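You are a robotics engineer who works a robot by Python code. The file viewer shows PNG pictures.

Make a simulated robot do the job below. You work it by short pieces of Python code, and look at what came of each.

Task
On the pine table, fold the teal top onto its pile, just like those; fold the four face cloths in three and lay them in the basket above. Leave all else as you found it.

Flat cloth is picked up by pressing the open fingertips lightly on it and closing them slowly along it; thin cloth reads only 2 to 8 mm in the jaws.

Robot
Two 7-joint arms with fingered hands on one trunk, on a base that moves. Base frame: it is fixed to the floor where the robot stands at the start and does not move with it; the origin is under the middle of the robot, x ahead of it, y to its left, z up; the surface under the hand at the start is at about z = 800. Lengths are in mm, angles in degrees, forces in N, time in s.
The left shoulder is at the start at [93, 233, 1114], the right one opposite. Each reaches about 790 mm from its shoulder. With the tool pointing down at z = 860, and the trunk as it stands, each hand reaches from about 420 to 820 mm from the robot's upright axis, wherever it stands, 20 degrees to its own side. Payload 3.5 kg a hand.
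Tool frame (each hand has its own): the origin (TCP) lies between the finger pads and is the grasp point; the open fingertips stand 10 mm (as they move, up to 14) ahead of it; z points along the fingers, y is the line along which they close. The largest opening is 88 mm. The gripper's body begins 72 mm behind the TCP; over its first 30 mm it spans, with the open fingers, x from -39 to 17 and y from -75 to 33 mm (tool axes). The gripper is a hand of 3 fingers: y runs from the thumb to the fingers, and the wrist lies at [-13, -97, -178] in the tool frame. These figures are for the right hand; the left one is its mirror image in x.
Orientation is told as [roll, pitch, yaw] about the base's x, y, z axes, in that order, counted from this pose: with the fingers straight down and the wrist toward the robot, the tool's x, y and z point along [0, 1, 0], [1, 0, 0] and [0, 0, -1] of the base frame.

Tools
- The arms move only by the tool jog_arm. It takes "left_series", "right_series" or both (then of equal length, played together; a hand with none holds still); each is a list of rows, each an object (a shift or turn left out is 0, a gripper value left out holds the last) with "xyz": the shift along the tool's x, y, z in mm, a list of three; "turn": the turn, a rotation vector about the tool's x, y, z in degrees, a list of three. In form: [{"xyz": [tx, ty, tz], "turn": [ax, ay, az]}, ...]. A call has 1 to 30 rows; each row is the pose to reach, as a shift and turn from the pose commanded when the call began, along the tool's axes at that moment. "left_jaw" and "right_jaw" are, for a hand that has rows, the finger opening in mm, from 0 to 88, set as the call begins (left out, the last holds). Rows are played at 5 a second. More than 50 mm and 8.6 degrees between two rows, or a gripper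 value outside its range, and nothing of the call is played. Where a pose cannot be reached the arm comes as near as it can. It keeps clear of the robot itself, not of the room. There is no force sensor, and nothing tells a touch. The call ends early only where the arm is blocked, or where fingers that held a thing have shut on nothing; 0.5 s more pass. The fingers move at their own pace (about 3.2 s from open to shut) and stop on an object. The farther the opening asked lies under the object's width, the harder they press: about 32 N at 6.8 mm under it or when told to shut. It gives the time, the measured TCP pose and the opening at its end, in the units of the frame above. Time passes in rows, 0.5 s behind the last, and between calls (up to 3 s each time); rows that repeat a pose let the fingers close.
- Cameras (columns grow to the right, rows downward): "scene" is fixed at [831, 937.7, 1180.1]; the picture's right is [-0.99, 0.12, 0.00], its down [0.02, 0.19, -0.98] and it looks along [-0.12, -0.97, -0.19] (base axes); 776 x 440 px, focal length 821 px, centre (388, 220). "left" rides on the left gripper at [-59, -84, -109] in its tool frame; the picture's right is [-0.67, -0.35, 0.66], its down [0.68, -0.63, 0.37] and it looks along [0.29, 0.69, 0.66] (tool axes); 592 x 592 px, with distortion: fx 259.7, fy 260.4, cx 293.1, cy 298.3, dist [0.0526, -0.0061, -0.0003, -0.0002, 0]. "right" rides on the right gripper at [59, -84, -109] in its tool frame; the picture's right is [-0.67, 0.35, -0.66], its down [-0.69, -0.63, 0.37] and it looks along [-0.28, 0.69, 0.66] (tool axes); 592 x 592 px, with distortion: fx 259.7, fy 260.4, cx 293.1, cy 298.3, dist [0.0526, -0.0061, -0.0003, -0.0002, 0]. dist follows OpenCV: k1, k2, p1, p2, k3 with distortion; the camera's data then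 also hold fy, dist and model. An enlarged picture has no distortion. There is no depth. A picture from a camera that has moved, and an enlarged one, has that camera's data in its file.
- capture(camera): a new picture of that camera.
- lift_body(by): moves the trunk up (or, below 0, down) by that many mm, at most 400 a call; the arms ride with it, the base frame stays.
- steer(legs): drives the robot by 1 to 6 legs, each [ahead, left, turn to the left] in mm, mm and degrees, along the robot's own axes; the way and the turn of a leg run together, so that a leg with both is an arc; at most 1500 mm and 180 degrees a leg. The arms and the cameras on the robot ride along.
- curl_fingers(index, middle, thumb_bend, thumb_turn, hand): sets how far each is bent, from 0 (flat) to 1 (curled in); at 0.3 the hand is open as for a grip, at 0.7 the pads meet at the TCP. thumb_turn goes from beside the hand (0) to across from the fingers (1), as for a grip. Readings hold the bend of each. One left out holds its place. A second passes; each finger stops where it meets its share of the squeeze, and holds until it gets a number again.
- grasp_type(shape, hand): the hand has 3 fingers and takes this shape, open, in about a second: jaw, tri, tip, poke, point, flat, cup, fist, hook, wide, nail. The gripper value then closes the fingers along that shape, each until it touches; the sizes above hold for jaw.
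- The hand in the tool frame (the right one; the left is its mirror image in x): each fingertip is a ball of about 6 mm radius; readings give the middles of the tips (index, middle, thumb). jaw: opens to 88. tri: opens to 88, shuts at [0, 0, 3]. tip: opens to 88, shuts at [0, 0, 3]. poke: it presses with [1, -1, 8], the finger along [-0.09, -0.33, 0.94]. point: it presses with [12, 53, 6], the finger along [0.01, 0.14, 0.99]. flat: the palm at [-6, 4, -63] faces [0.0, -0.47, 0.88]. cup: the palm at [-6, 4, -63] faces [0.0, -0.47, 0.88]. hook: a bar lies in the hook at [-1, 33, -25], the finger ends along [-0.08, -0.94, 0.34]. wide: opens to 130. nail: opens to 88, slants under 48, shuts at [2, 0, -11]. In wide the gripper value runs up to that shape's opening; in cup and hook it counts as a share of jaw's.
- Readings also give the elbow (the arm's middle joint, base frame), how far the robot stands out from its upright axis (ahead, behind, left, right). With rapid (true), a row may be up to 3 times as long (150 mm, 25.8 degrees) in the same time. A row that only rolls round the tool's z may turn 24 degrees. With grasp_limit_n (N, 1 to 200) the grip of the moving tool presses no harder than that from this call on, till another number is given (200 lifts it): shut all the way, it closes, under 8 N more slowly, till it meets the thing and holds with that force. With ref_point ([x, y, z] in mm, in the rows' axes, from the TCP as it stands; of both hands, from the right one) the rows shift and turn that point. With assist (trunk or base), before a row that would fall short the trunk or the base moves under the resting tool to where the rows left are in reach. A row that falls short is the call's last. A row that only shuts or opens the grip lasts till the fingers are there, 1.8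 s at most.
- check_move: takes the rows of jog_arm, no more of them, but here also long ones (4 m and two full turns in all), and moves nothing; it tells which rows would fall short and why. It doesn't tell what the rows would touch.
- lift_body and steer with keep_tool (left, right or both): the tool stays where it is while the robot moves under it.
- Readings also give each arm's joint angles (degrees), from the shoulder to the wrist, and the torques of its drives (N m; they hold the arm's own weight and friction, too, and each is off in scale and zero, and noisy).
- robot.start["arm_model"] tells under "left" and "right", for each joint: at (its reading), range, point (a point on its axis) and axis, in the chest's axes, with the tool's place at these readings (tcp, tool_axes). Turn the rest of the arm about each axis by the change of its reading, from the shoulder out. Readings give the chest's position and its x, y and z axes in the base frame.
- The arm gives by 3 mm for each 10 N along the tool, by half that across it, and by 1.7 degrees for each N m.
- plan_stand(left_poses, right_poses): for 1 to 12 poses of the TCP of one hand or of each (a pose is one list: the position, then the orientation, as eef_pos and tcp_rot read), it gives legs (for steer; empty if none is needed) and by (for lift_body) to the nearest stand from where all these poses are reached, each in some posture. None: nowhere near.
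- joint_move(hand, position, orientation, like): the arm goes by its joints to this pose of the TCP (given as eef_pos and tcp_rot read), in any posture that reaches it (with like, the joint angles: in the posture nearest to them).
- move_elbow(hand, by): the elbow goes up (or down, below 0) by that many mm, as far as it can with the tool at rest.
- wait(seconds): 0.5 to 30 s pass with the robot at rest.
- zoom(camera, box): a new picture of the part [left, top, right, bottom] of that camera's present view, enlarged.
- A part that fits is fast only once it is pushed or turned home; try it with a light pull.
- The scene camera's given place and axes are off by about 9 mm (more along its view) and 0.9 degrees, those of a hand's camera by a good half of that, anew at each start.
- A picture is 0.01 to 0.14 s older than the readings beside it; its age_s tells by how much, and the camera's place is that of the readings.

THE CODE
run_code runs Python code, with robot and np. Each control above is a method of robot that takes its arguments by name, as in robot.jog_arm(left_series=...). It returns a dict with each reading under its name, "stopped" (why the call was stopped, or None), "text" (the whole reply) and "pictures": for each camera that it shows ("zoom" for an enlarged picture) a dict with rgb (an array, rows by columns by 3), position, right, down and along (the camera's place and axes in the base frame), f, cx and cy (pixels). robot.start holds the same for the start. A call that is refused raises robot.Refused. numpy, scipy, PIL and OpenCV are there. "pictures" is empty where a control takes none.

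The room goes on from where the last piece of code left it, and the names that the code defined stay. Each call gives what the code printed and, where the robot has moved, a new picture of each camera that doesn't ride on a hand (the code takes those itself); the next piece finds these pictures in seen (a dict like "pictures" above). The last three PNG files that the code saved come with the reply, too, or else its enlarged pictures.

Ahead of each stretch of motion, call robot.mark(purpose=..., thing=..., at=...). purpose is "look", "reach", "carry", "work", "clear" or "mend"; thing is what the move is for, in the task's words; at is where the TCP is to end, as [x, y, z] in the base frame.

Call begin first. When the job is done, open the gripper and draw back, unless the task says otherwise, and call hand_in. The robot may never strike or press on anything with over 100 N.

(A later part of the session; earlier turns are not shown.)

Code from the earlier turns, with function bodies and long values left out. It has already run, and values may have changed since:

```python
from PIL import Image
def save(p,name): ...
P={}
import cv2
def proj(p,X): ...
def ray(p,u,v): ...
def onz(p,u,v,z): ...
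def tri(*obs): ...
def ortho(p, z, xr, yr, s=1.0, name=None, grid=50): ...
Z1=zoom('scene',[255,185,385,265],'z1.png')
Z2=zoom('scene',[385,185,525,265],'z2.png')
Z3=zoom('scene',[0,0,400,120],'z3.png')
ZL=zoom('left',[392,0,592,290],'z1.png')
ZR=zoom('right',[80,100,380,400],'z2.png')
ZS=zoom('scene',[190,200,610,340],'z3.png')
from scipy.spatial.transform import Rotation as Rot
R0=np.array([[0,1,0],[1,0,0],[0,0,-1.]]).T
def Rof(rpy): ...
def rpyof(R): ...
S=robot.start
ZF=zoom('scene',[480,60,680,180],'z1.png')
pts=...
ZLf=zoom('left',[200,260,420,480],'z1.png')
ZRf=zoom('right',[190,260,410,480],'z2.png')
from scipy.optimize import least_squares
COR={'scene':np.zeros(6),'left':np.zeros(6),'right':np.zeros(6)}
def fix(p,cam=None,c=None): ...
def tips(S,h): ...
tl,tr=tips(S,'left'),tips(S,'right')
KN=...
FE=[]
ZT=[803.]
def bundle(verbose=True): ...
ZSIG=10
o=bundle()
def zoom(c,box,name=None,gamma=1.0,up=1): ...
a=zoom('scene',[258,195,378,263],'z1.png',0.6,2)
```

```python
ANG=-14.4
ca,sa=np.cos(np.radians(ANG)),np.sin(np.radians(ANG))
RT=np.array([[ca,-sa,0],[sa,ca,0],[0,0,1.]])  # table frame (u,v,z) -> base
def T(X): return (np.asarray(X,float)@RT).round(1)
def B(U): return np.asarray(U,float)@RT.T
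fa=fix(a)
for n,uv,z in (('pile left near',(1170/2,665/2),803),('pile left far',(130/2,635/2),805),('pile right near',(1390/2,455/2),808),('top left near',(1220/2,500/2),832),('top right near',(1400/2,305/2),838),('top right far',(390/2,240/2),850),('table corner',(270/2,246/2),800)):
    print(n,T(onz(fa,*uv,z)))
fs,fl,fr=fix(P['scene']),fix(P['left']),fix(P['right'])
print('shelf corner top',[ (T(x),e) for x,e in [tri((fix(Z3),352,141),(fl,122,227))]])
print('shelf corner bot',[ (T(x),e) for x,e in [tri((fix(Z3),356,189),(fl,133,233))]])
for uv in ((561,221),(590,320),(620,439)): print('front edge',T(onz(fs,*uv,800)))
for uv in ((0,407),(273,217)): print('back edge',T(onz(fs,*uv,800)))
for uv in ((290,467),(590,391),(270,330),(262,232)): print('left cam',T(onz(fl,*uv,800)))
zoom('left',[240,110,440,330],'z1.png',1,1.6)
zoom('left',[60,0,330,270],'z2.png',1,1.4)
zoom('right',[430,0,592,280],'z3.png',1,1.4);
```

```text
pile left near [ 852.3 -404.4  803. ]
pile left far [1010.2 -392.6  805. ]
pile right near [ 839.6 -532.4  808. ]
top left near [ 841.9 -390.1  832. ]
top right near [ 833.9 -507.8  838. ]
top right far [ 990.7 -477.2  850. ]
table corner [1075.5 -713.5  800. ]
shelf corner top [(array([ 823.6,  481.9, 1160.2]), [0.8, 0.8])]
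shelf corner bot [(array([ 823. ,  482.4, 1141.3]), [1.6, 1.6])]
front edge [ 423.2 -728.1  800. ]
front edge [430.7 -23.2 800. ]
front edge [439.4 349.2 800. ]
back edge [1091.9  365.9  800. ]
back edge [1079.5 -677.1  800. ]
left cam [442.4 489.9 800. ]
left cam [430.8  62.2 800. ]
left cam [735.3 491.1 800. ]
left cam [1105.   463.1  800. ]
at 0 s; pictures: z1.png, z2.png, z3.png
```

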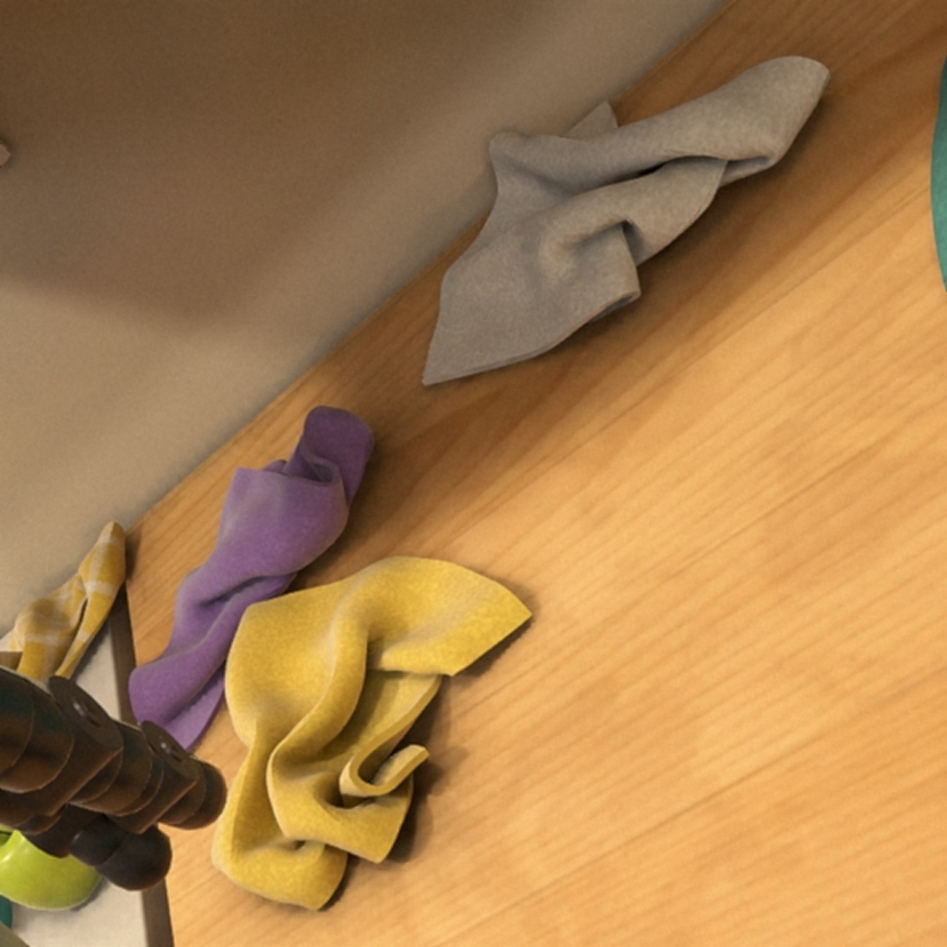

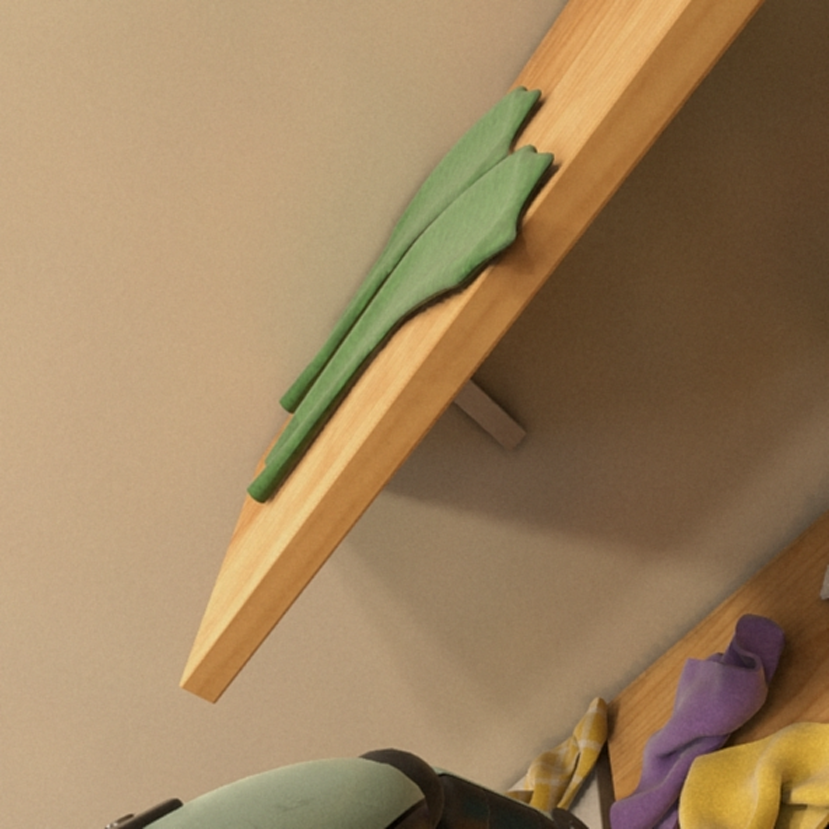

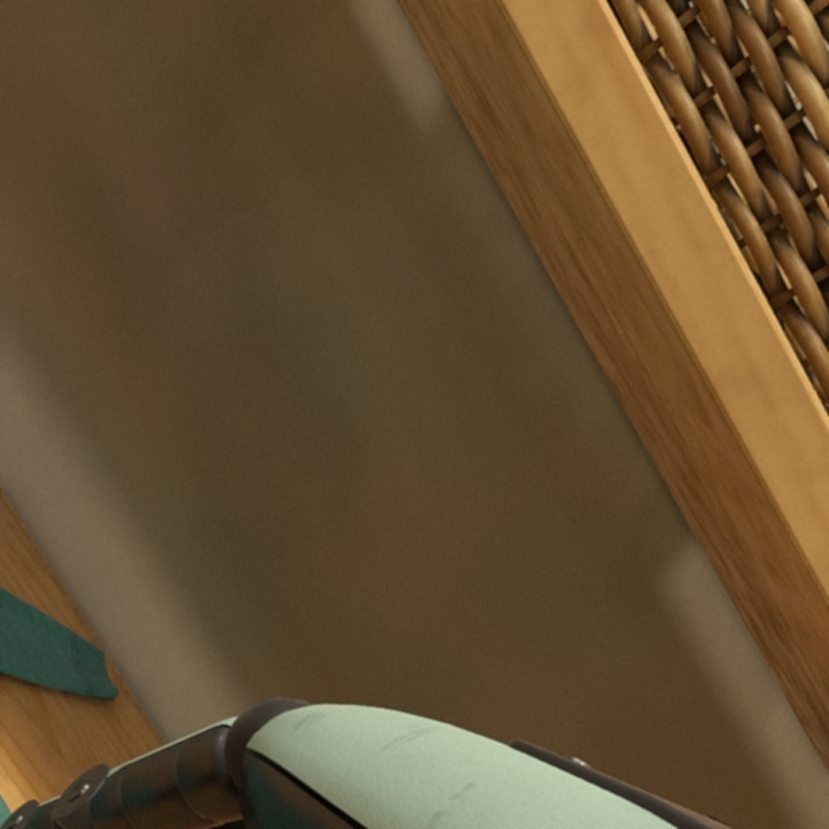

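```python
ANG=-15.2
ca,sa=np.cos(np.radians(ANG)),np.sin(np.radians(ANG))
RT=np.array([[ca,-sa,0],[sa,ca,0],[0,0,1.]])
def RTo(yaw=0,pitch=0,roll=0):
    # tool orientation in table frame; pitch>0: fingers lean away from the wrist (forward); roll about closing line
    return RT@Rot.from_euler('z',yaw,degrees=True).as_matrix()@Rot.from_euler('y',-pitch,degrees=True).as_matrix()@Rot.from_euler('x',roll,degrees=True).as_matrix()@R0
def pose6(U,yaw=0,pitch=0,roll=0): return [float(x) for x in list(B(U))+list(rpyof(RTo(yaw,pitch,roll)))]
def orthoT(p,z,ur,vr,s=1.0,name=None,grid=50,gamma=1):
    q=dict(fix(p))
    for k in ('position','right','down','along'): q[k]=np.asarray(q[k])@RT
    if gamma!=1: q['rgb']=(255*(q['rgb']/255.)**gamma).astype(np.uint8)
    return ortho(q,z,ur,vr,s,name,grid)
def onT(p,u,v,z=803): return T(onz(fix(p),u,v,z))
def triT(*obs):
    X,e=tri(*[(fix(p),u,v) for p,u,v in obs]);return T(X),e
AM=S['arm_model']
def fk(h,q,St):
    m=AM[h];pts_=np.array(m['point'],float);ax=np.array(m['axis'],float);tcp=np.array(m['tcp'],float);Ax=np.array(m['tool_axes'],float).T
    for i in range(7):
        Rj=Rot.from_rotvec(ax[i]/np.linalg.norm(ax[i])*np.radians(q[i]-m['at'][i])).as_matrix()
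        o=pts_[i].copy()
        pts_[i+1:]=(pts_[i+1:]-o)@Rj.T+o;ax[i+1:]=ax[i+1:]@Rj.T;tcp=Rj@(tcp-o)+o;Ax=Rj@Ax
    C=np.array(St['chest axes']).T;c=np.array(St['chest position'])
    return pts_@C.T+c,C@tcp+c,C@Ax
for h in ('left','right'):
    j,t,A=fk(h,S[h+'_joint angles'],S);print(h,T(j),T(t))
orthoT(P['right'],803,(380,1120),(-750,200),1.2,'o1.png')
for nm,l,r in (('near side',[pose6([540,0,805])],[pose6([570,-325,805])]),('far side',[pose6([800,10,805])],[pose6([825,-315,805])]),('both',[pose6([540,0,805]),pose6([800,10,805])],[pose6([570,-325,805]),pose6([825,-315,805])])):
    x=robot.plan_stand(left_poses=l,right_poses=r);print(nm,x['text'])
print(robot.plan_stand(right_poses=[pose6([1040,-190,805])])['text'])
print(robot.check_move(right_series=[{'xyz':[0,100,0]},{'xyz':[0,300,150]},{'xyz':[0,500,150]}]))
```

```text
left [[  21.3  185.1 1093.2]
 [  28.3  248.7 1114.2]
 [  87.6  312.3 1138.6]
 [ 242.7  440.8 1207.4]
 [ 293.4  368.5 1245.2]
 [ 350.4  191.  1300.2]
 [ 382.4  199.6 1256.3]] [ 447.6  204.  1122.6]
right [[ 112.1 -148.9 1093.3]
 [ 132.2 -213.2 1092.9]
 [ 159.1 -299.4 1092.5]
 [ 248.3 -492.4 1100. ]
 [ 318.2 -432.4 1126.7]
 [ 416.5 -270.9 1172.1]
 [ 448.7 -262.1 1128.2]] [ 507.5 -233.   994.7]
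near side legs: []
by: -100.0
far side legs: [[150.0, -75.0, 0.0], [0.0, 0.0, -15.0]]
by: -100.0
both legs: [[150.0, -150.0, 0.0], [0.0, 0.0, -15.0]]
by: 0.0
legs: [[150.0, -150.0, 0.0], [0.0, 0.0, 60.0]]
by: -100.0
{'stopped': None, 'text': 'right hand would fall short: row 3 (row 3: the arm is stretched; short by 173.0 mm and 0.0 degrees; no clear posture reaches the last pose from here; it does with the base 200.0 mm ahead and 0.0 to the left and the trunk moved by -150.0; with assist the robot looks for a place from which the rows are in reach)\nright fingertips at the last pose, as now bent (base frame): [[979.0, -353.0, 842.0], [980.0, -367.0, 841.0], [880.0, -358.0, 842.0]]', 'right hand would fall short': 'row 3 (row 3: the arm is stretched; short by 173.0 mm and 0.0 degrees; no clear posture reaches the last pose from here; it does with the base 200.0 mm ahead and 0.0 to the left and the trunk moved by -150.0; with assist the robot looks for a place from which the rows are in reach)', 'right fingertips at the last pose, as now bent (base frame)': [[979.0, -353.0, 842.0], [980.0, -367.0, 841.0], [880.0, -358.0, 842.0]], 'pictures': {}}
at 0 s; pictures: scene, o1.png
```

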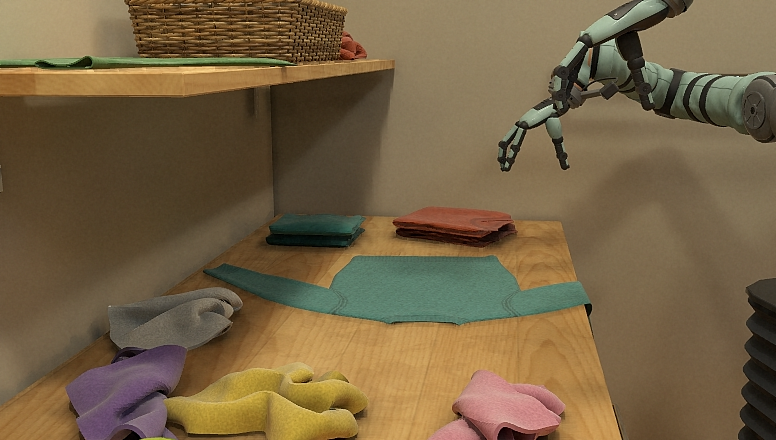

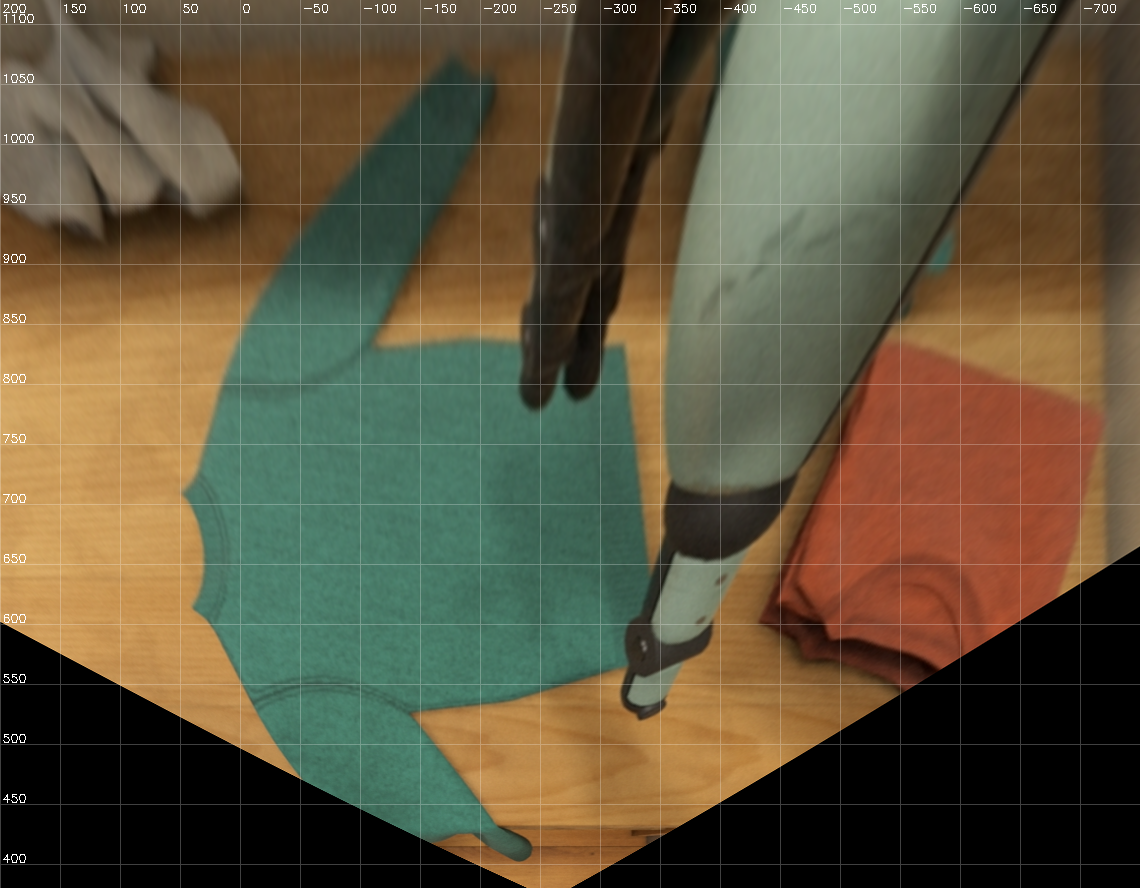

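```python
ST={'r':S}
CMD={}
def upd(r,sync=True):
    ST['r']=r
    if sync:
        for h in ('left','right'): CMD[h]=(np.array(r[h+'_eef_pos'],float),Rof(r[h+'_tcp_rot']))
upd(S)
def ypr(R):
    M=RT.T@R@R0.T
    y,p,r_=Rot.from_matrix(M).as_euler('ZYX',degrees=True)
    return np.array([y,-p,r_]).round(1)
def status(r=None):
    r=r or ST['r']
    x,y,hd=r['robot x, y, heading']
    print('t',r['clock'],'stopped',r['stopped'],'base',T([x,y,0])[:2],round(hd-ANG,1),'chest',T(r['chest position']),'bow',round(np.degrees(np.arcsin(-r['chest axes'][0][2])),1),'travel',r['trunk travel left (down, up)'],'out',r['stands out'])
    for h in ('left','right'):
        print(' ',h,T(r[h+'_eef_pos']),ypr(Rof(r[h+'_tcp_rot'])),'w',r[h+'_grip_width'],'elbow',T(r[h+'_elbow']),'q',np.round(r[h+'_joint angles']).astype(int))
def cap(c,name=None,up=1,gamma=1):
    p=robot.capture(camera=c)['pictures'][c];p['cam']=c
    if name:
        im=(255*(p['rgb']/255.)**gamma).astype(np.uint8)
        if up!=1: im=cv2.resize(im,None,fx=up,fy=up,interpolation=cv2.INTER_CUBIC)
        Image.fromarray(im).save(name)
    return p
def mark(purpose,thing,U): robot.mark(purpose=purpose,thing=thing,at=[float(x) for x in B(U)])
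mark('reach','teal top',[550,-410,991])
r=robot.steer(legs=[[105,-72,-15.3]]);upd(r);status()
print(r['text'][:300])
pr=cap('right','r.png');pl=cap('left','l.png')
```

```text
t 1.9 stopped None base [113.3 -56.8] -0.5 chest [ 145.3  -60.5 1099.9] bow 11.6 travel [-180.0, 275.0] out [550.0, 260.0, 430.0, 610.0]
  left [ 601.7   13.6 1119.8] [-0.8 -0.2  0.1] w 87.6 elbow [ 466.   298.6 1208. ] q [ 109   55  -55  112  122 -127  123]
  right [ 538.6 -422.7  991.1] [-0.7 -0.1  0.1] w 87.6 elbow [ 216.  -600.4 1100. ] q [  7  90  22 130 103 -91  70]
clock: 1.9
left_eef_pos: [584.2, -144.6, 1119.8]
left_tcp_rot: [0.1, 0.2, -16.0]
left_grip_width: 87.6
left_shape: jaw
left_bend: [0.3, 0.3, 0.3, 0.97]
left_fingertips: [[-4.7, 48.6, 1.6], [9.3, 50.0, 3.2], [0.4, -50.2, 0.7]]
left_joint angles: [109.1, 54.9, -55.2, 112.0, 122.2, -126.8, 122.8]
left_
at 2 s; pictures: scene, r.png, l.png
```

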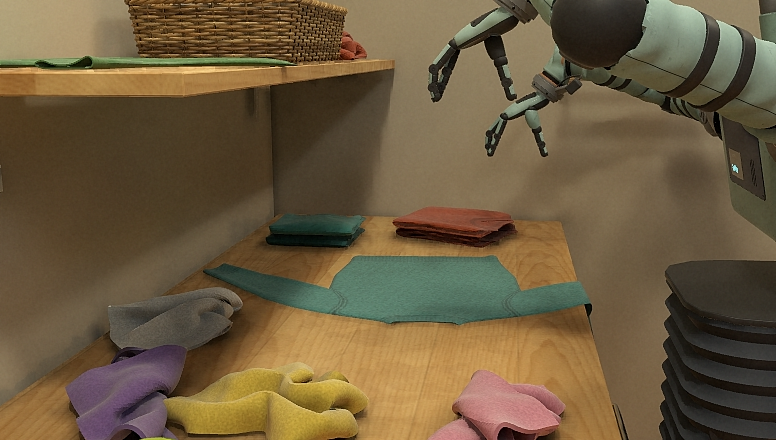

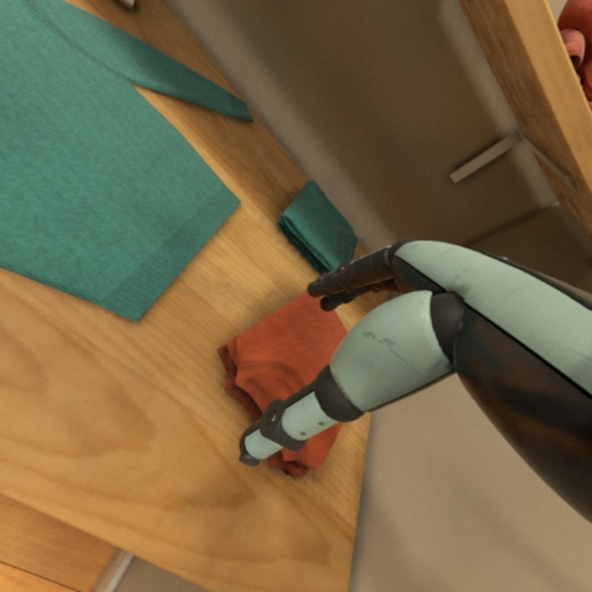

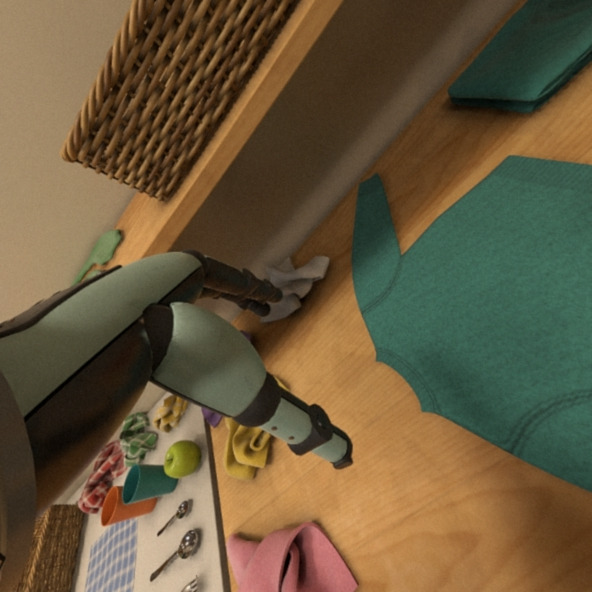

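```python
zp=zoom('right',[268,175,368,275])
def upright(p,name,gamma=0.6,up=1.6):
    # rotate so that world up is up
    g=np.array([0,0,-1.]);h,w=p['rgb'].shape[:2]
    d=ray(p,w/2,h/2);X=p['position']+d*500;a_=proj(p,X);b_=proj(p,X+g*10);v=b_-a_
    ang=np.degrees(np.arctan2(v[0],v[1]))
    im=(255*(p['rgb']/255.)**gamma).astype(np.uint8)
    M=cv2.getRotationMatrix2D((w/2,h/2),-ang,up);M[:,2]+=np.array([w,h])*(up-1)/2
    Image.fromarray(cv2.warpAffine(im,M,(int(w*up),int(h*up)),flags=cv2.INTER_CUBIC)).save(name)
upright(zp,'z1.png',0.55,2)
zq=zoom('left',[440,0,592,130],'z2.png',0.55,1.6)
orthoT(zp,845,(800,1060),(-600,-340),3.5,'z3.png',gamma=0.6);
```

```text
at 2 s; pictures: z1.png, z2.png, z3.png
```

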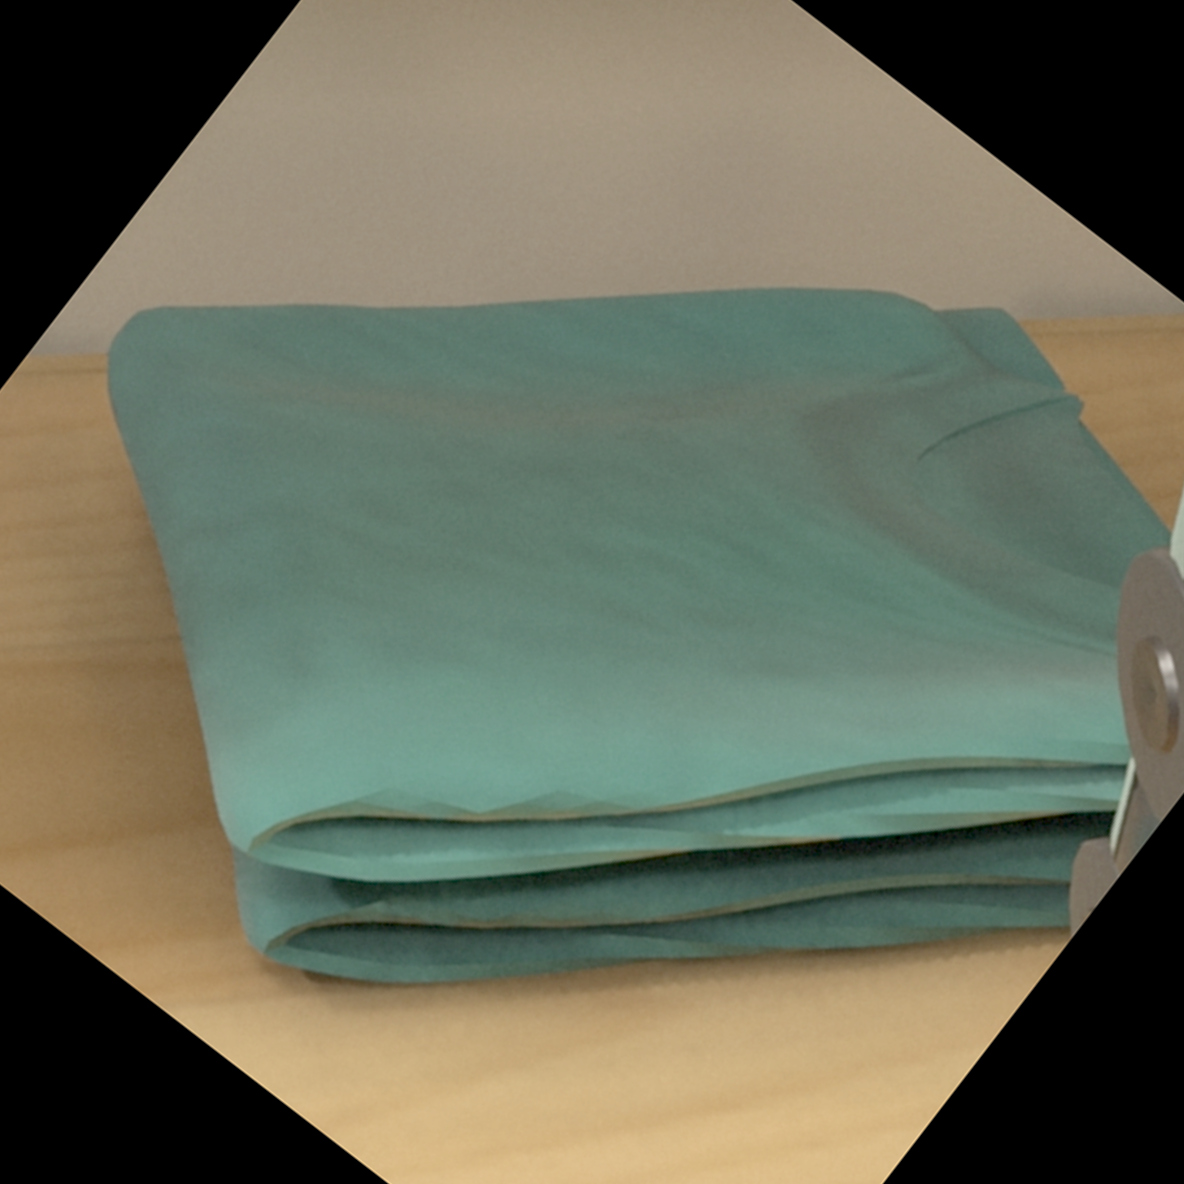

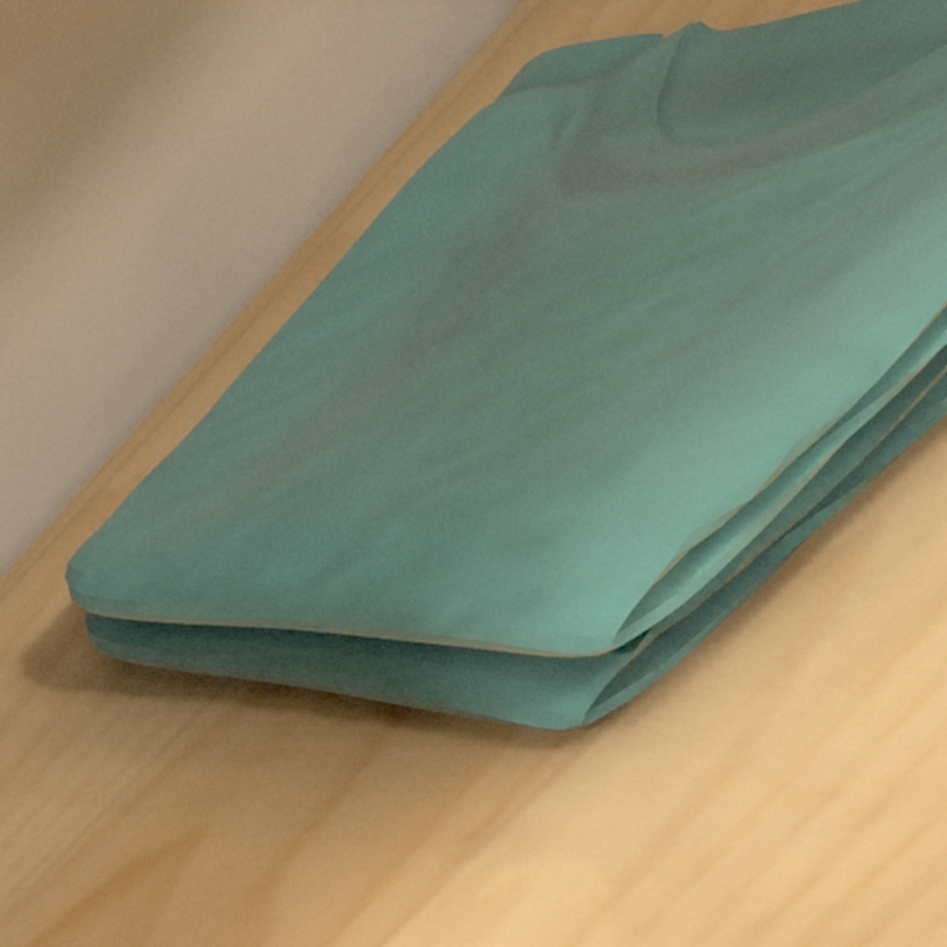

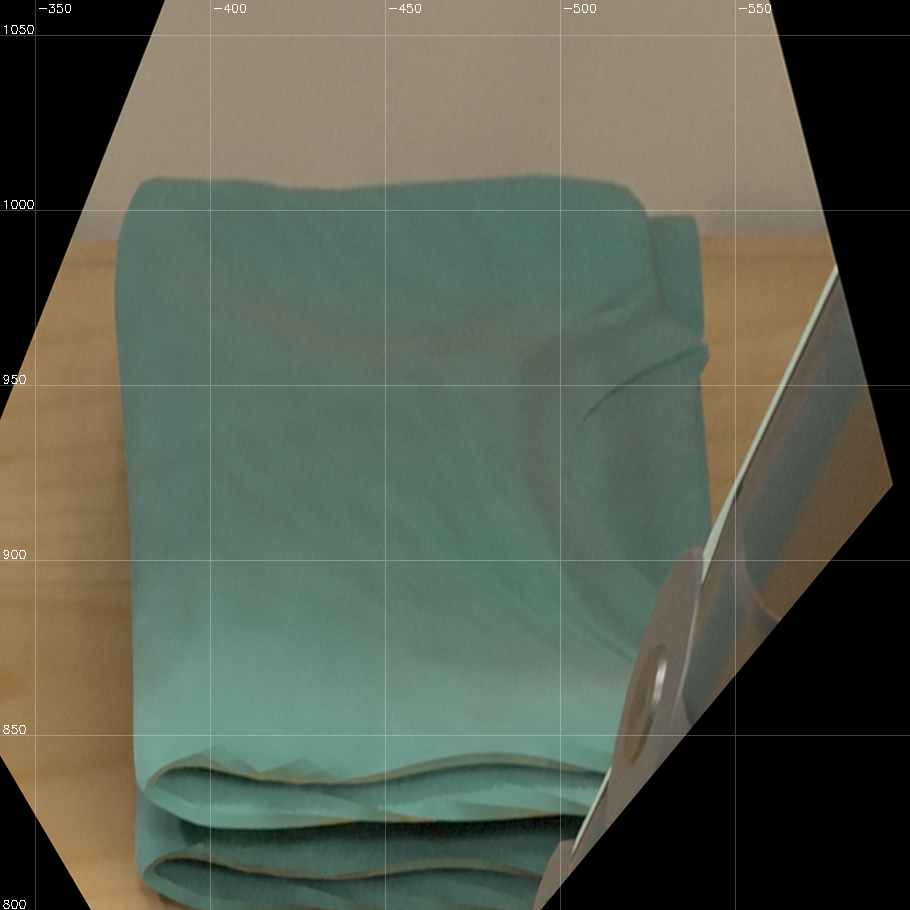

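```python
from scipy.interpolate import PchipInterpolator
def cur(h):
    p,R=CMD[h];return np.concatenate([p@RT,ypr(R)])
def full(w,prev):
    w=list(w);w=w+[None]*(6-len(w))
    return np.array([prev[i] if w[i] is None else w[i] for i in range(6)],float)
def torows(h,W):
    p0,Rc=CMD[h];rows=[]
    for w in W:
        rows.append({'xyz':[round(float(x),2) for x in Rc.T@(B(w[:3])-p0)],'turn':[round(float(x),3) for x in Rot.from_matrix(Rc.T@RTo(*w[3:])).as_rotvec(degrees=True)]})
    return rows
def plan(L=None,R=None,sp=35,rs=6.5,ease=True,n=None):
    Ws={}
    for h,wl in (('left',L),('right',R)):
        if wl is None: continue
        W=[cur(h)]
        for w in wl: W.append(full(w,W[-1]))
        Ws[h]=np.array(W)
    m=len(next(iter(Ws.values())))
    assert all(len(W)==m for W in Ws.values())
    sps=np.broadcast_to(sp,(m-1,))
    dur=np.full(m-1,1e-2)
    for W in Ws.values():
        for i in range(m-1):
            an=np.degrees(Rot.from_matrix(RTo(*W[i,3:]).T@RTo(*W[i+1,3:])).magnitude())
            dur[i]=max(dur[i],np.linalg.norm(W[i+1,:3]-W[i,:3])/sps[i],an/rs)
    t=np.concatenate([[0],np.cumsum(dur)])
    N=n or max(1,int(np.ceil(t[-1]*(1.1 if ease else 1))))
    while True:
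        s=np.arange(1,N+1)/N
        if ease: s=0.65*s+0.35*(0.5-0.5*np.cos(np.pi*s))
        out={h:PchipInterpolator(t,W)(s*t[-1]) for h,W in Ws.items()}
        ok=True
        for h,W in out.items():
            A=np.vstack([Ws[h][:1],W])
            for i in range(N):
                an=np.degrees(Rot.from_matrix(RTo(*A[i,3:]).T@RTo(*A[i+1,3:])).magnitude())
                if np.linalg.norm(A[i+1,:3]-A[i,:3])>48 or an>8.3: ok=False
        if ok: return out
        N+=1
def chk(L=None,R=None):
    kw={}
    for h,wl in (('left',L),('right',R)):
        if wl is None: continue
        W=[cur(h)]
        for w in wl: W.append(full(w,W[-1]))
        kw[h+'_series']=torows(h,W[1:])
    t=robot.check_move(**kw)['text']
    print('\n'.join(l for l in t.split('\n') if 'fingertips at' not in l))
def play(out,lj=None,rj=None,lim=None,hold=0,quiet=False,**extra):
    out={h:np.vstack([W]+[W[-1:]]*hold) for h,W in out.items()}
    N=len(next(iter(out.values())))
    k=int(np.ceil(N/30));cuts=np.linspace(0,N,k+1).round().astype(int)
    for i0,i1 in zip(cuts[:-1],cuts[1:]):
        kw=dict(extra)
        for h,W in out.items(): kw[h+'_series']=torows(h,W[i0:i1])
        if i0==0:
            if lj is not None: kw['left_jaw']=lj
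            if rj is not None: kw['right_jaw']=rj
            if lim is not None: kw['grasp_limit_n']=lim
        r=robot.jog_arm(**kw);ST['r']=r
        bad=r['stopped'] is not None
        for h,W in out.items():
            CMD[h]=(B(W[i1-1,:3]),RTo(*W[i1-1,3:]))
            e=np.linalg.norm(np.array(r[h+'_eef_pos'])-CMD[h][0])
            if e>12: bad=True;print('off',h,round(e,1))
        if bad:
            print('\n'.join(l for l in r['text'].split('\n') if not l.startswith(('left_','right_','chest','stands','robot x','trunk tr','clock'))))
            for h in out: CMD[h]=(np.array(r[h+'_eef_pos'],float),Rof(r[h+'_tcp_rot']))
            status();raise RuntimeError('move ended short')
    if not quiet: status()
    return r
def mv(L=None,R=None,sp=35,rs=6.5,ease=True,n=None,**kw):
    return play(plan(L,R,sp,rs,ease,n),**kw)
print('far');chk(L=[(800,-60,950,0,0,0),(915,-110,812,0,0,0),(760,-125,920),(605,-142,820)],R=[(700,-350,950,0,0,0),(815,-305,812,0,0,0),(775,-310,860),(735,-315,820)])
print('near');chk(L=[(520,-60,950,0,0,0),(460,-150,812,0,0,0),(600,-135,920),(740,-120,820)],R=[(560,-380,950,0,0,0),(580,-330,812,0,0,0),(620,-325,860),(660,-320,820)])
print(robot.plan_stand(left_poses=[pose6([915,-110,812]),pose6([605,-142,820])],right_poses=[pose6([815,-305,812]),pose6([735,-315,820])])['text'])
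```

```text
far
left hand would fall short: row 2, 3 (row 2: the arm is stretched; short by 115.0 mm and 0.0 degrees; another posture of the arm reaches the last pose; with assist the robot looks for a place from which the rows are in reach)
near
every row is in reach
legs: [[75.0, -150.0, 0.0]]
by: -100.0
at 2 s; pictures: scene
```

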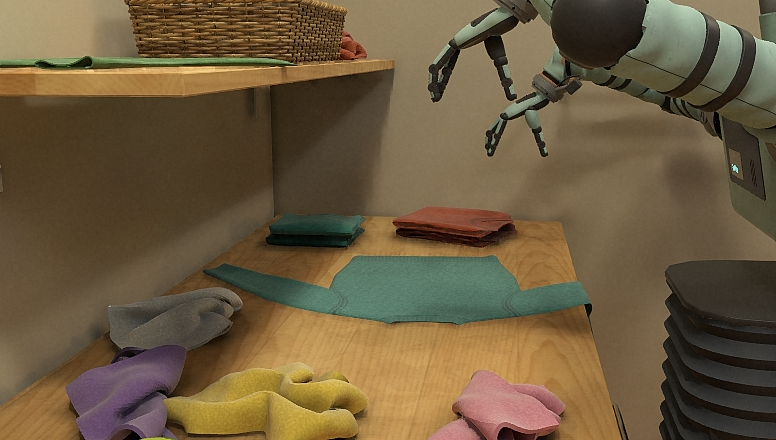

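```python
print(onT(pr,137,321),onT(pr,240,203),onT(pr,132,84),onT(pl,422,412),onT(pl,376,361),onT(pl,509,155),onT(pl,400,256))
mark('reach','teal top: near sleeve and hem corner',[470,-122,850])
r=mv(L=[(520,-80,960,3,0,0),(470,-122,850,6,0,0)],R=[(560,-365,915,3,0,0),(578,-333,850,6,0,0)],lj=45,rj=34,sp=40)
print(r['left_fingertips'],r['right_fingertips'])
pr=cap('right','r.png',1.5);pl=cap('left','l.png',1.5)
```

```text
[ 570.9 -345.8  803. ] [ 827.3 -318.8  803. ] [ 832.1 -112.7  803. ] [612.3  43.2 803. ] [710.   51.9 803. ] [ 831.9 -319.8  803. ] [ 834.1 -104.5  803. ]
t 5.1 stopped None base [113.1 -56.7] -0.5 chest [ 144.9  -60.6 1100.9] bow 11.5 travel [-180.0, 275.0] out [520.0, 260.0, 300.0, 580.0]
  left [ 470.4 -121.9  849.4] [ 5.9 -0.  -0.1] w 44.1 elbow [ 474.5   73.  1218. ] q [ 126   13 -107  120   94  -92  173]
  right [ 576.6 -333.1  851.8] [ 5.9 -0.1 -0.1] w 33.1 elbow [ 289.8 -566.9  998. ] q [ 31  70 -23 130  71 -88  76]
[[-4.6, 28.6, 2.5], [9.6, 28.8, 2.7], [-0.3, -28.2, 2.1]] [[4.9, 22.5, 3.9], [-9.5, 23.0, 3.1], [-0.3, -23.1, 3.1]]
at 5 s; pictures: scene, r.png, l.png
```

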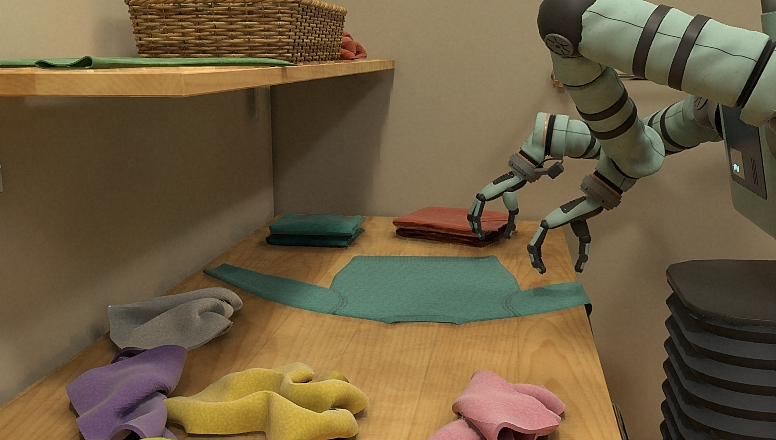

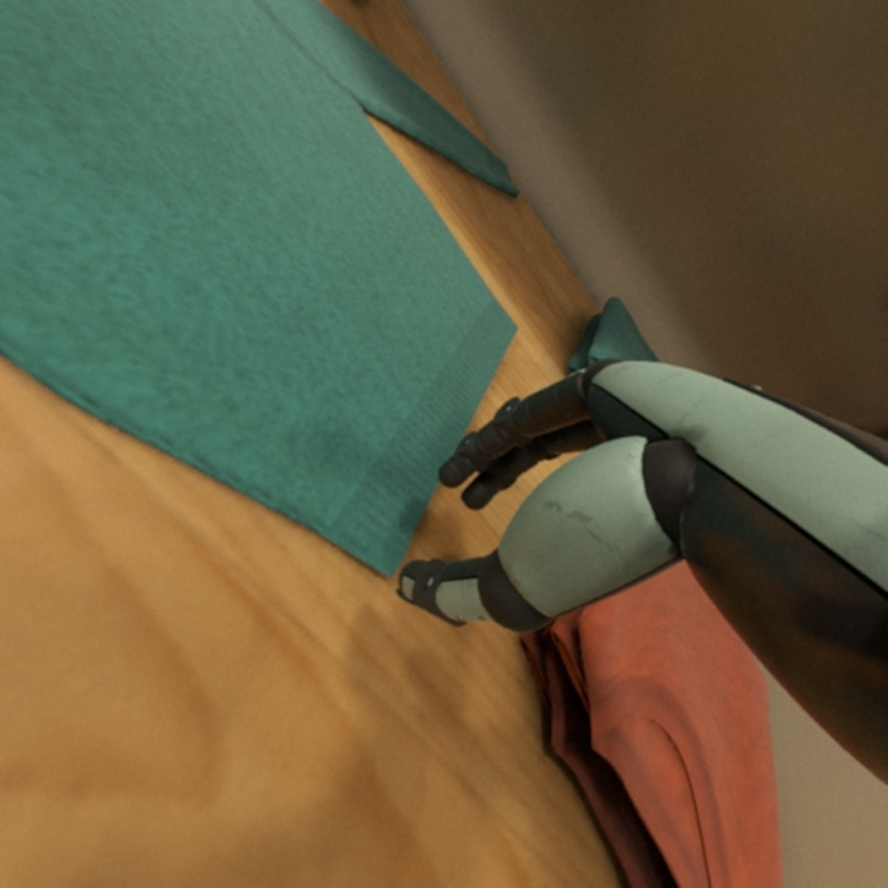

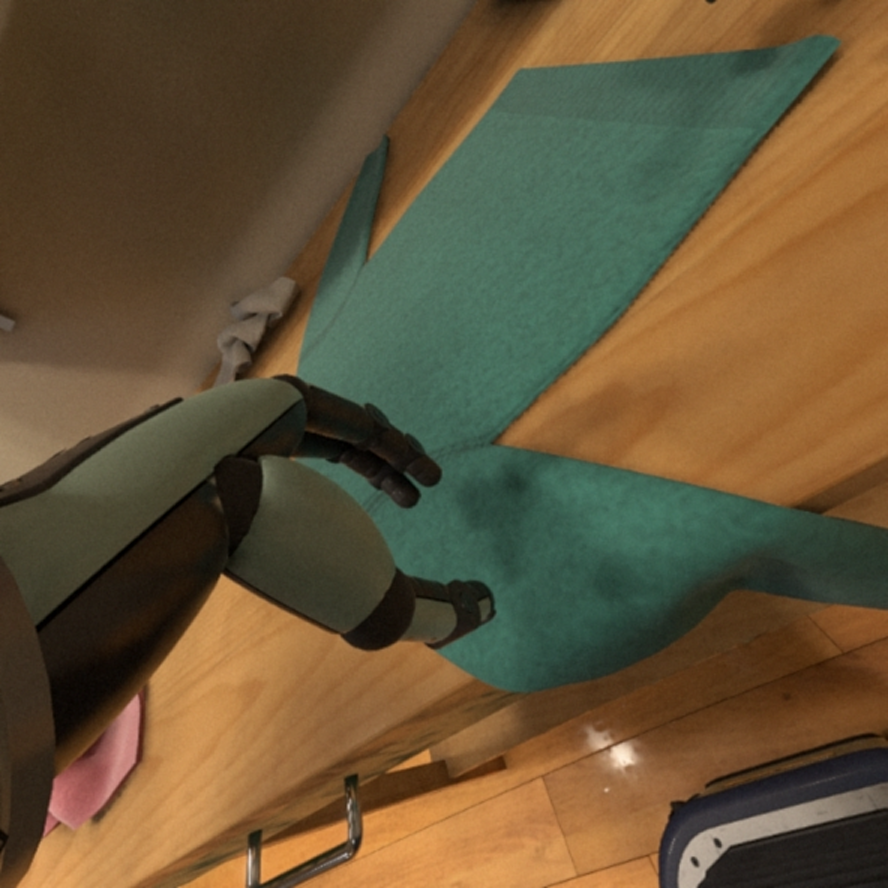

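```python
zr=zoom('right',[190,180,370,400],'z1.png',1,1.5)
zl=zoom('left',[320,10,570,310],'z2.png',1,1.5)
print(onT(pr,390/1.5,575/1.5),onT(pr,517/1.5,327/1.5),onT(pr,363/1.5,108/1.5))
print(onT(pl,840/1.5,39/1.5),onT(pl,519/1.5,69/1.5),onT(pl,495/1.5,444/1.5),onT(pl,367/1.5,262/1.5))
chk(L=[(470,-122,810),(560,-115,900),(690,-100,830)])
```

```text
[ 572.2 -346.9  803. ] [ 832.9 -318.3  803. ] [ 833.5 -112.   803. ]
[ 573.7 -350.9  803. ] [ 832.9 -322.4  803. ] [ 524.1 -142.9  803. ] [ 833.9 -114.5  803. ]
left hand would fall short: row 1 (row 1: the arm would meet the robot's body; short by 34.0 mm and 0.0 degrees; another posture of the arm reaches the last pose; with assist the robot looks for a place from which the rows are in reach)
at 5 s; pictures: scene, z1.png, z2.png
```

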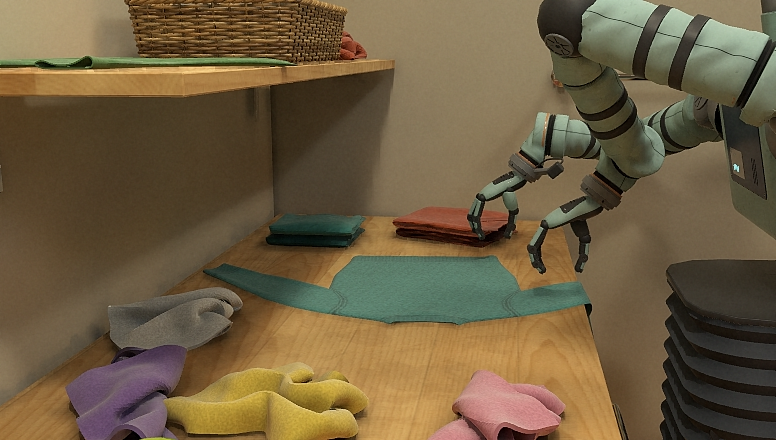

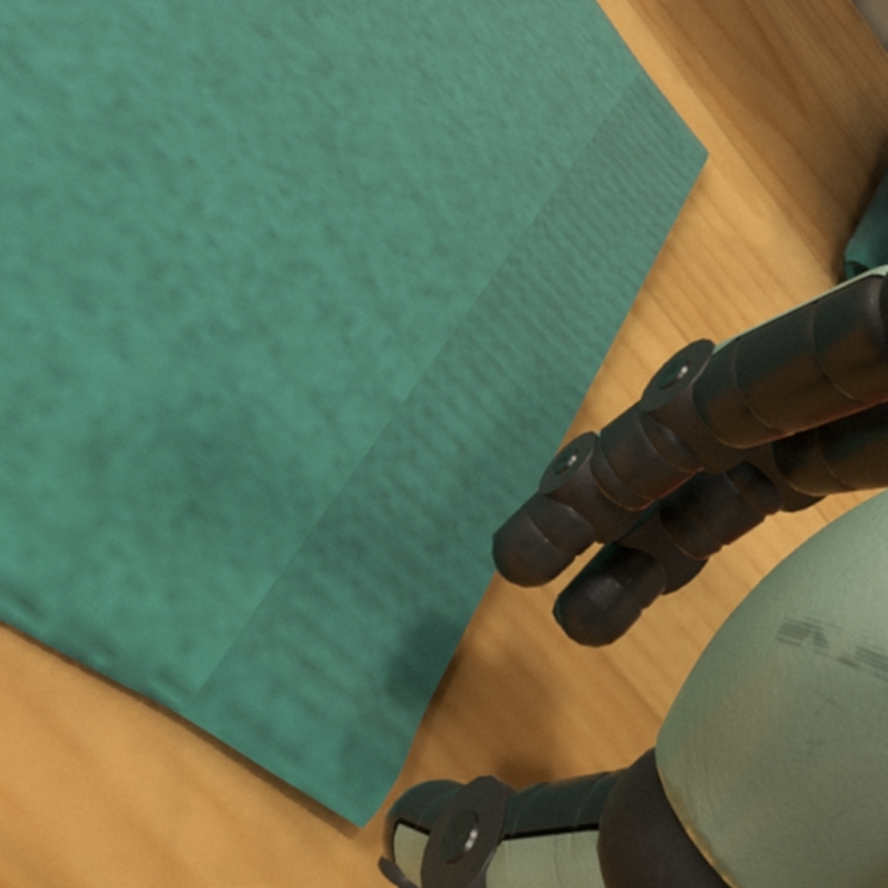

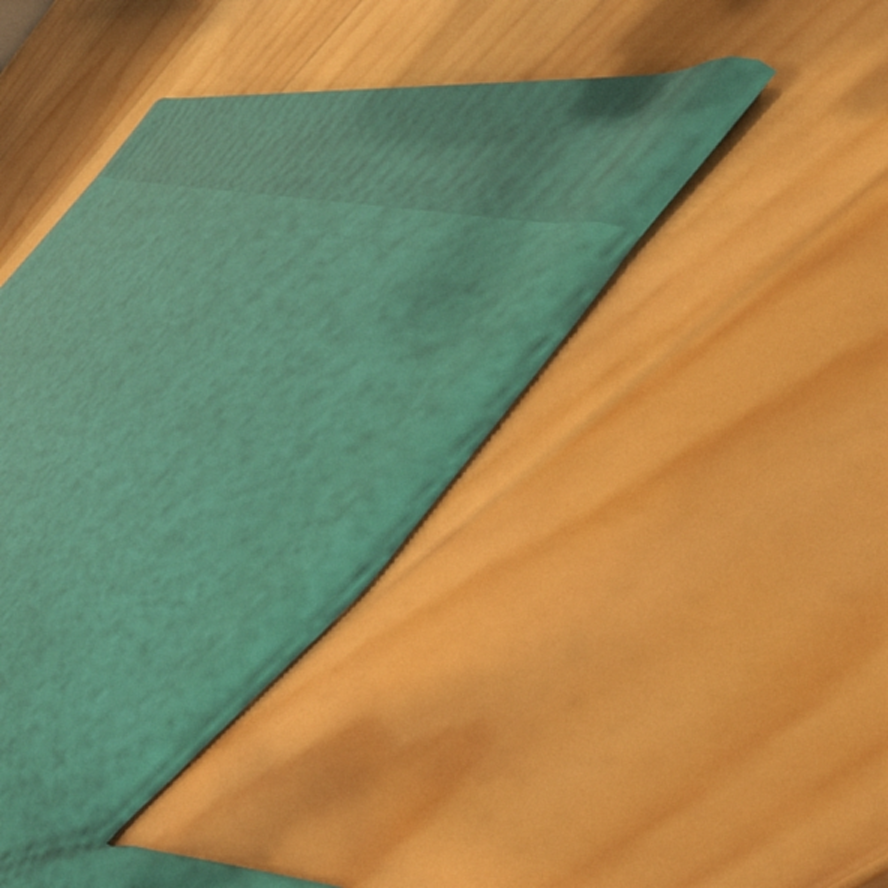

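```python
def ik(h,w,q0,St=None,elbow=None):
    St=St or ST['r'];rg=np.array(AM[h]['range'],float);X=B(w[:3]);Rw=RTo(*w[3:6])
    def res(q):
        j,t,A=fk(h,q,St)
        r=[t-X,200*Rot.from_matrix(A@Rw.T).as_rotvec()]
        r.append([0.05*(j[3,2]-elbow)] if elbow is not None else 0.01*(q-q0))
        return np.concatenate(r)
    o=least_squares(res,np.clip(q0,rg[:,0]+.1,rg[:,1]-.1),bounds=(rg[:,0],rg[:,1]))
    j,t,A=fk(h,o.x,St)
    return o.x,T(j[3]),round(float(np.linalg.norm(o.fun[:6])),1)
q=np.array(ST['r']['left_joint angles'])
for ez in (1200,1150,1100,1050,1000,950):
    q,e,err=ik('left',[470,-122,812,0,0,0],q,elbow=ez);print(q.round(),e,err)
for yaw in (0,-10,-20,-30):
    print(yaw);chk(L=[(470,-122,809,yaw),(560,-115,900),(690,-100,830)])
for u in (485,500,515):
    print(u);chk(L=[(u,-110,809,0),(560,-115,900),(690,-100,830)])
```

```text
[ 125.   10. -113.  118.   83.  -84.  171.] [ 474.6   58.3 1200. ] 0.0
[ 113.   14. -105.  118.   84.  -99.  169.] [ 497.2   94.5 1150. ] 0.0
[ 102.   16.  -98.  119.   85. -112.  168.] [ 504.8  121.1 1100. ] 0.0
[  92.   17.  -91.  119.   85. -125.  167.] [ 501.5  140.6 1050. ] 0.0
[  82.   17.  -83.  119.   86. -137.  165.] [ 488.4  153.7 1000. ] 0.0
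[  71.   15.  -76.  118.   85. -148.  163.] [464.8 160.1 950. ] 0.0
0
every row is in reach
-10
every row is in reach
-20
every row is in reach
-30
every row is in reach
485
every row is in reach
500
every row is in reach
515
every row is in reach
at 5 s; pictures: scene
```

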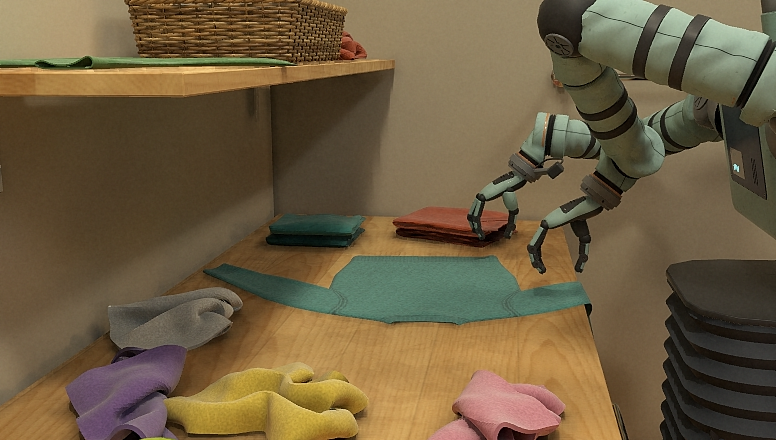

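```python
t0=(np.array(ST['r']['left_joint torques']),np.array(ST['r']['right_joint torques']))
r=mv(L=[(470,-120,822,-3),(470,-120,809.5,-4)],R=[(581,-331,822),(581,-331,810)],sp=[16,6])
print(r['left_fingertips'],r['right_fingertips'])
print(np.array(r['left_joint torques'])-t0[0],np.array(r['right_joint torques'])-t0[1])
zr=zoom('right',[200,260,350,420],'z1.png',0.8,1.2)
zl=zoom('left',[230,280,390,450],'z2.png',0.8,1.2)
zs=zoom('scene',[460,225,610,330],'z3.png',0.8,1.2)
```

```text
t 7.1 stopped None base [113.1 -56.7] -0.5 chest [ 144.2  -60.5 1101. ] bow 11.5 travel [-180.0, 275.0] out [520.0, 260.0, 300.0, 570.0]
  left [ 470.5 -120.   811.6] [-3.9  0.3  0.2] w 44.7 elbow [ 487.9   80.7 1182. ] q [ 119   13 -110  120   80  -90  168]
  right [ 579.5 -330.5  812.1] [ 6.  -0.  -0.2] w 32.8 elbow [ 283.3 -558.3  972. ] q [ 28  66 -26 126  63 -84  73]
[[-4.8, 28.4, 2.4], [9.5, 27.6, 2.8], [-0.2, -29.7, 2.8]] [[4.9, 22.5, 3.9], [-9.5, 23.0, 3.1], [-0.3, -23.1, 3.1]]
[-1.97 -1.49 -1.44  1.26  0.25  0.8  -0.07] [-0.79 -0.93 -0.59 -0.32  0.26  0.18 -0.07]
at 7 s; pictures: scene, z1.png, z2.png, z3.png
```

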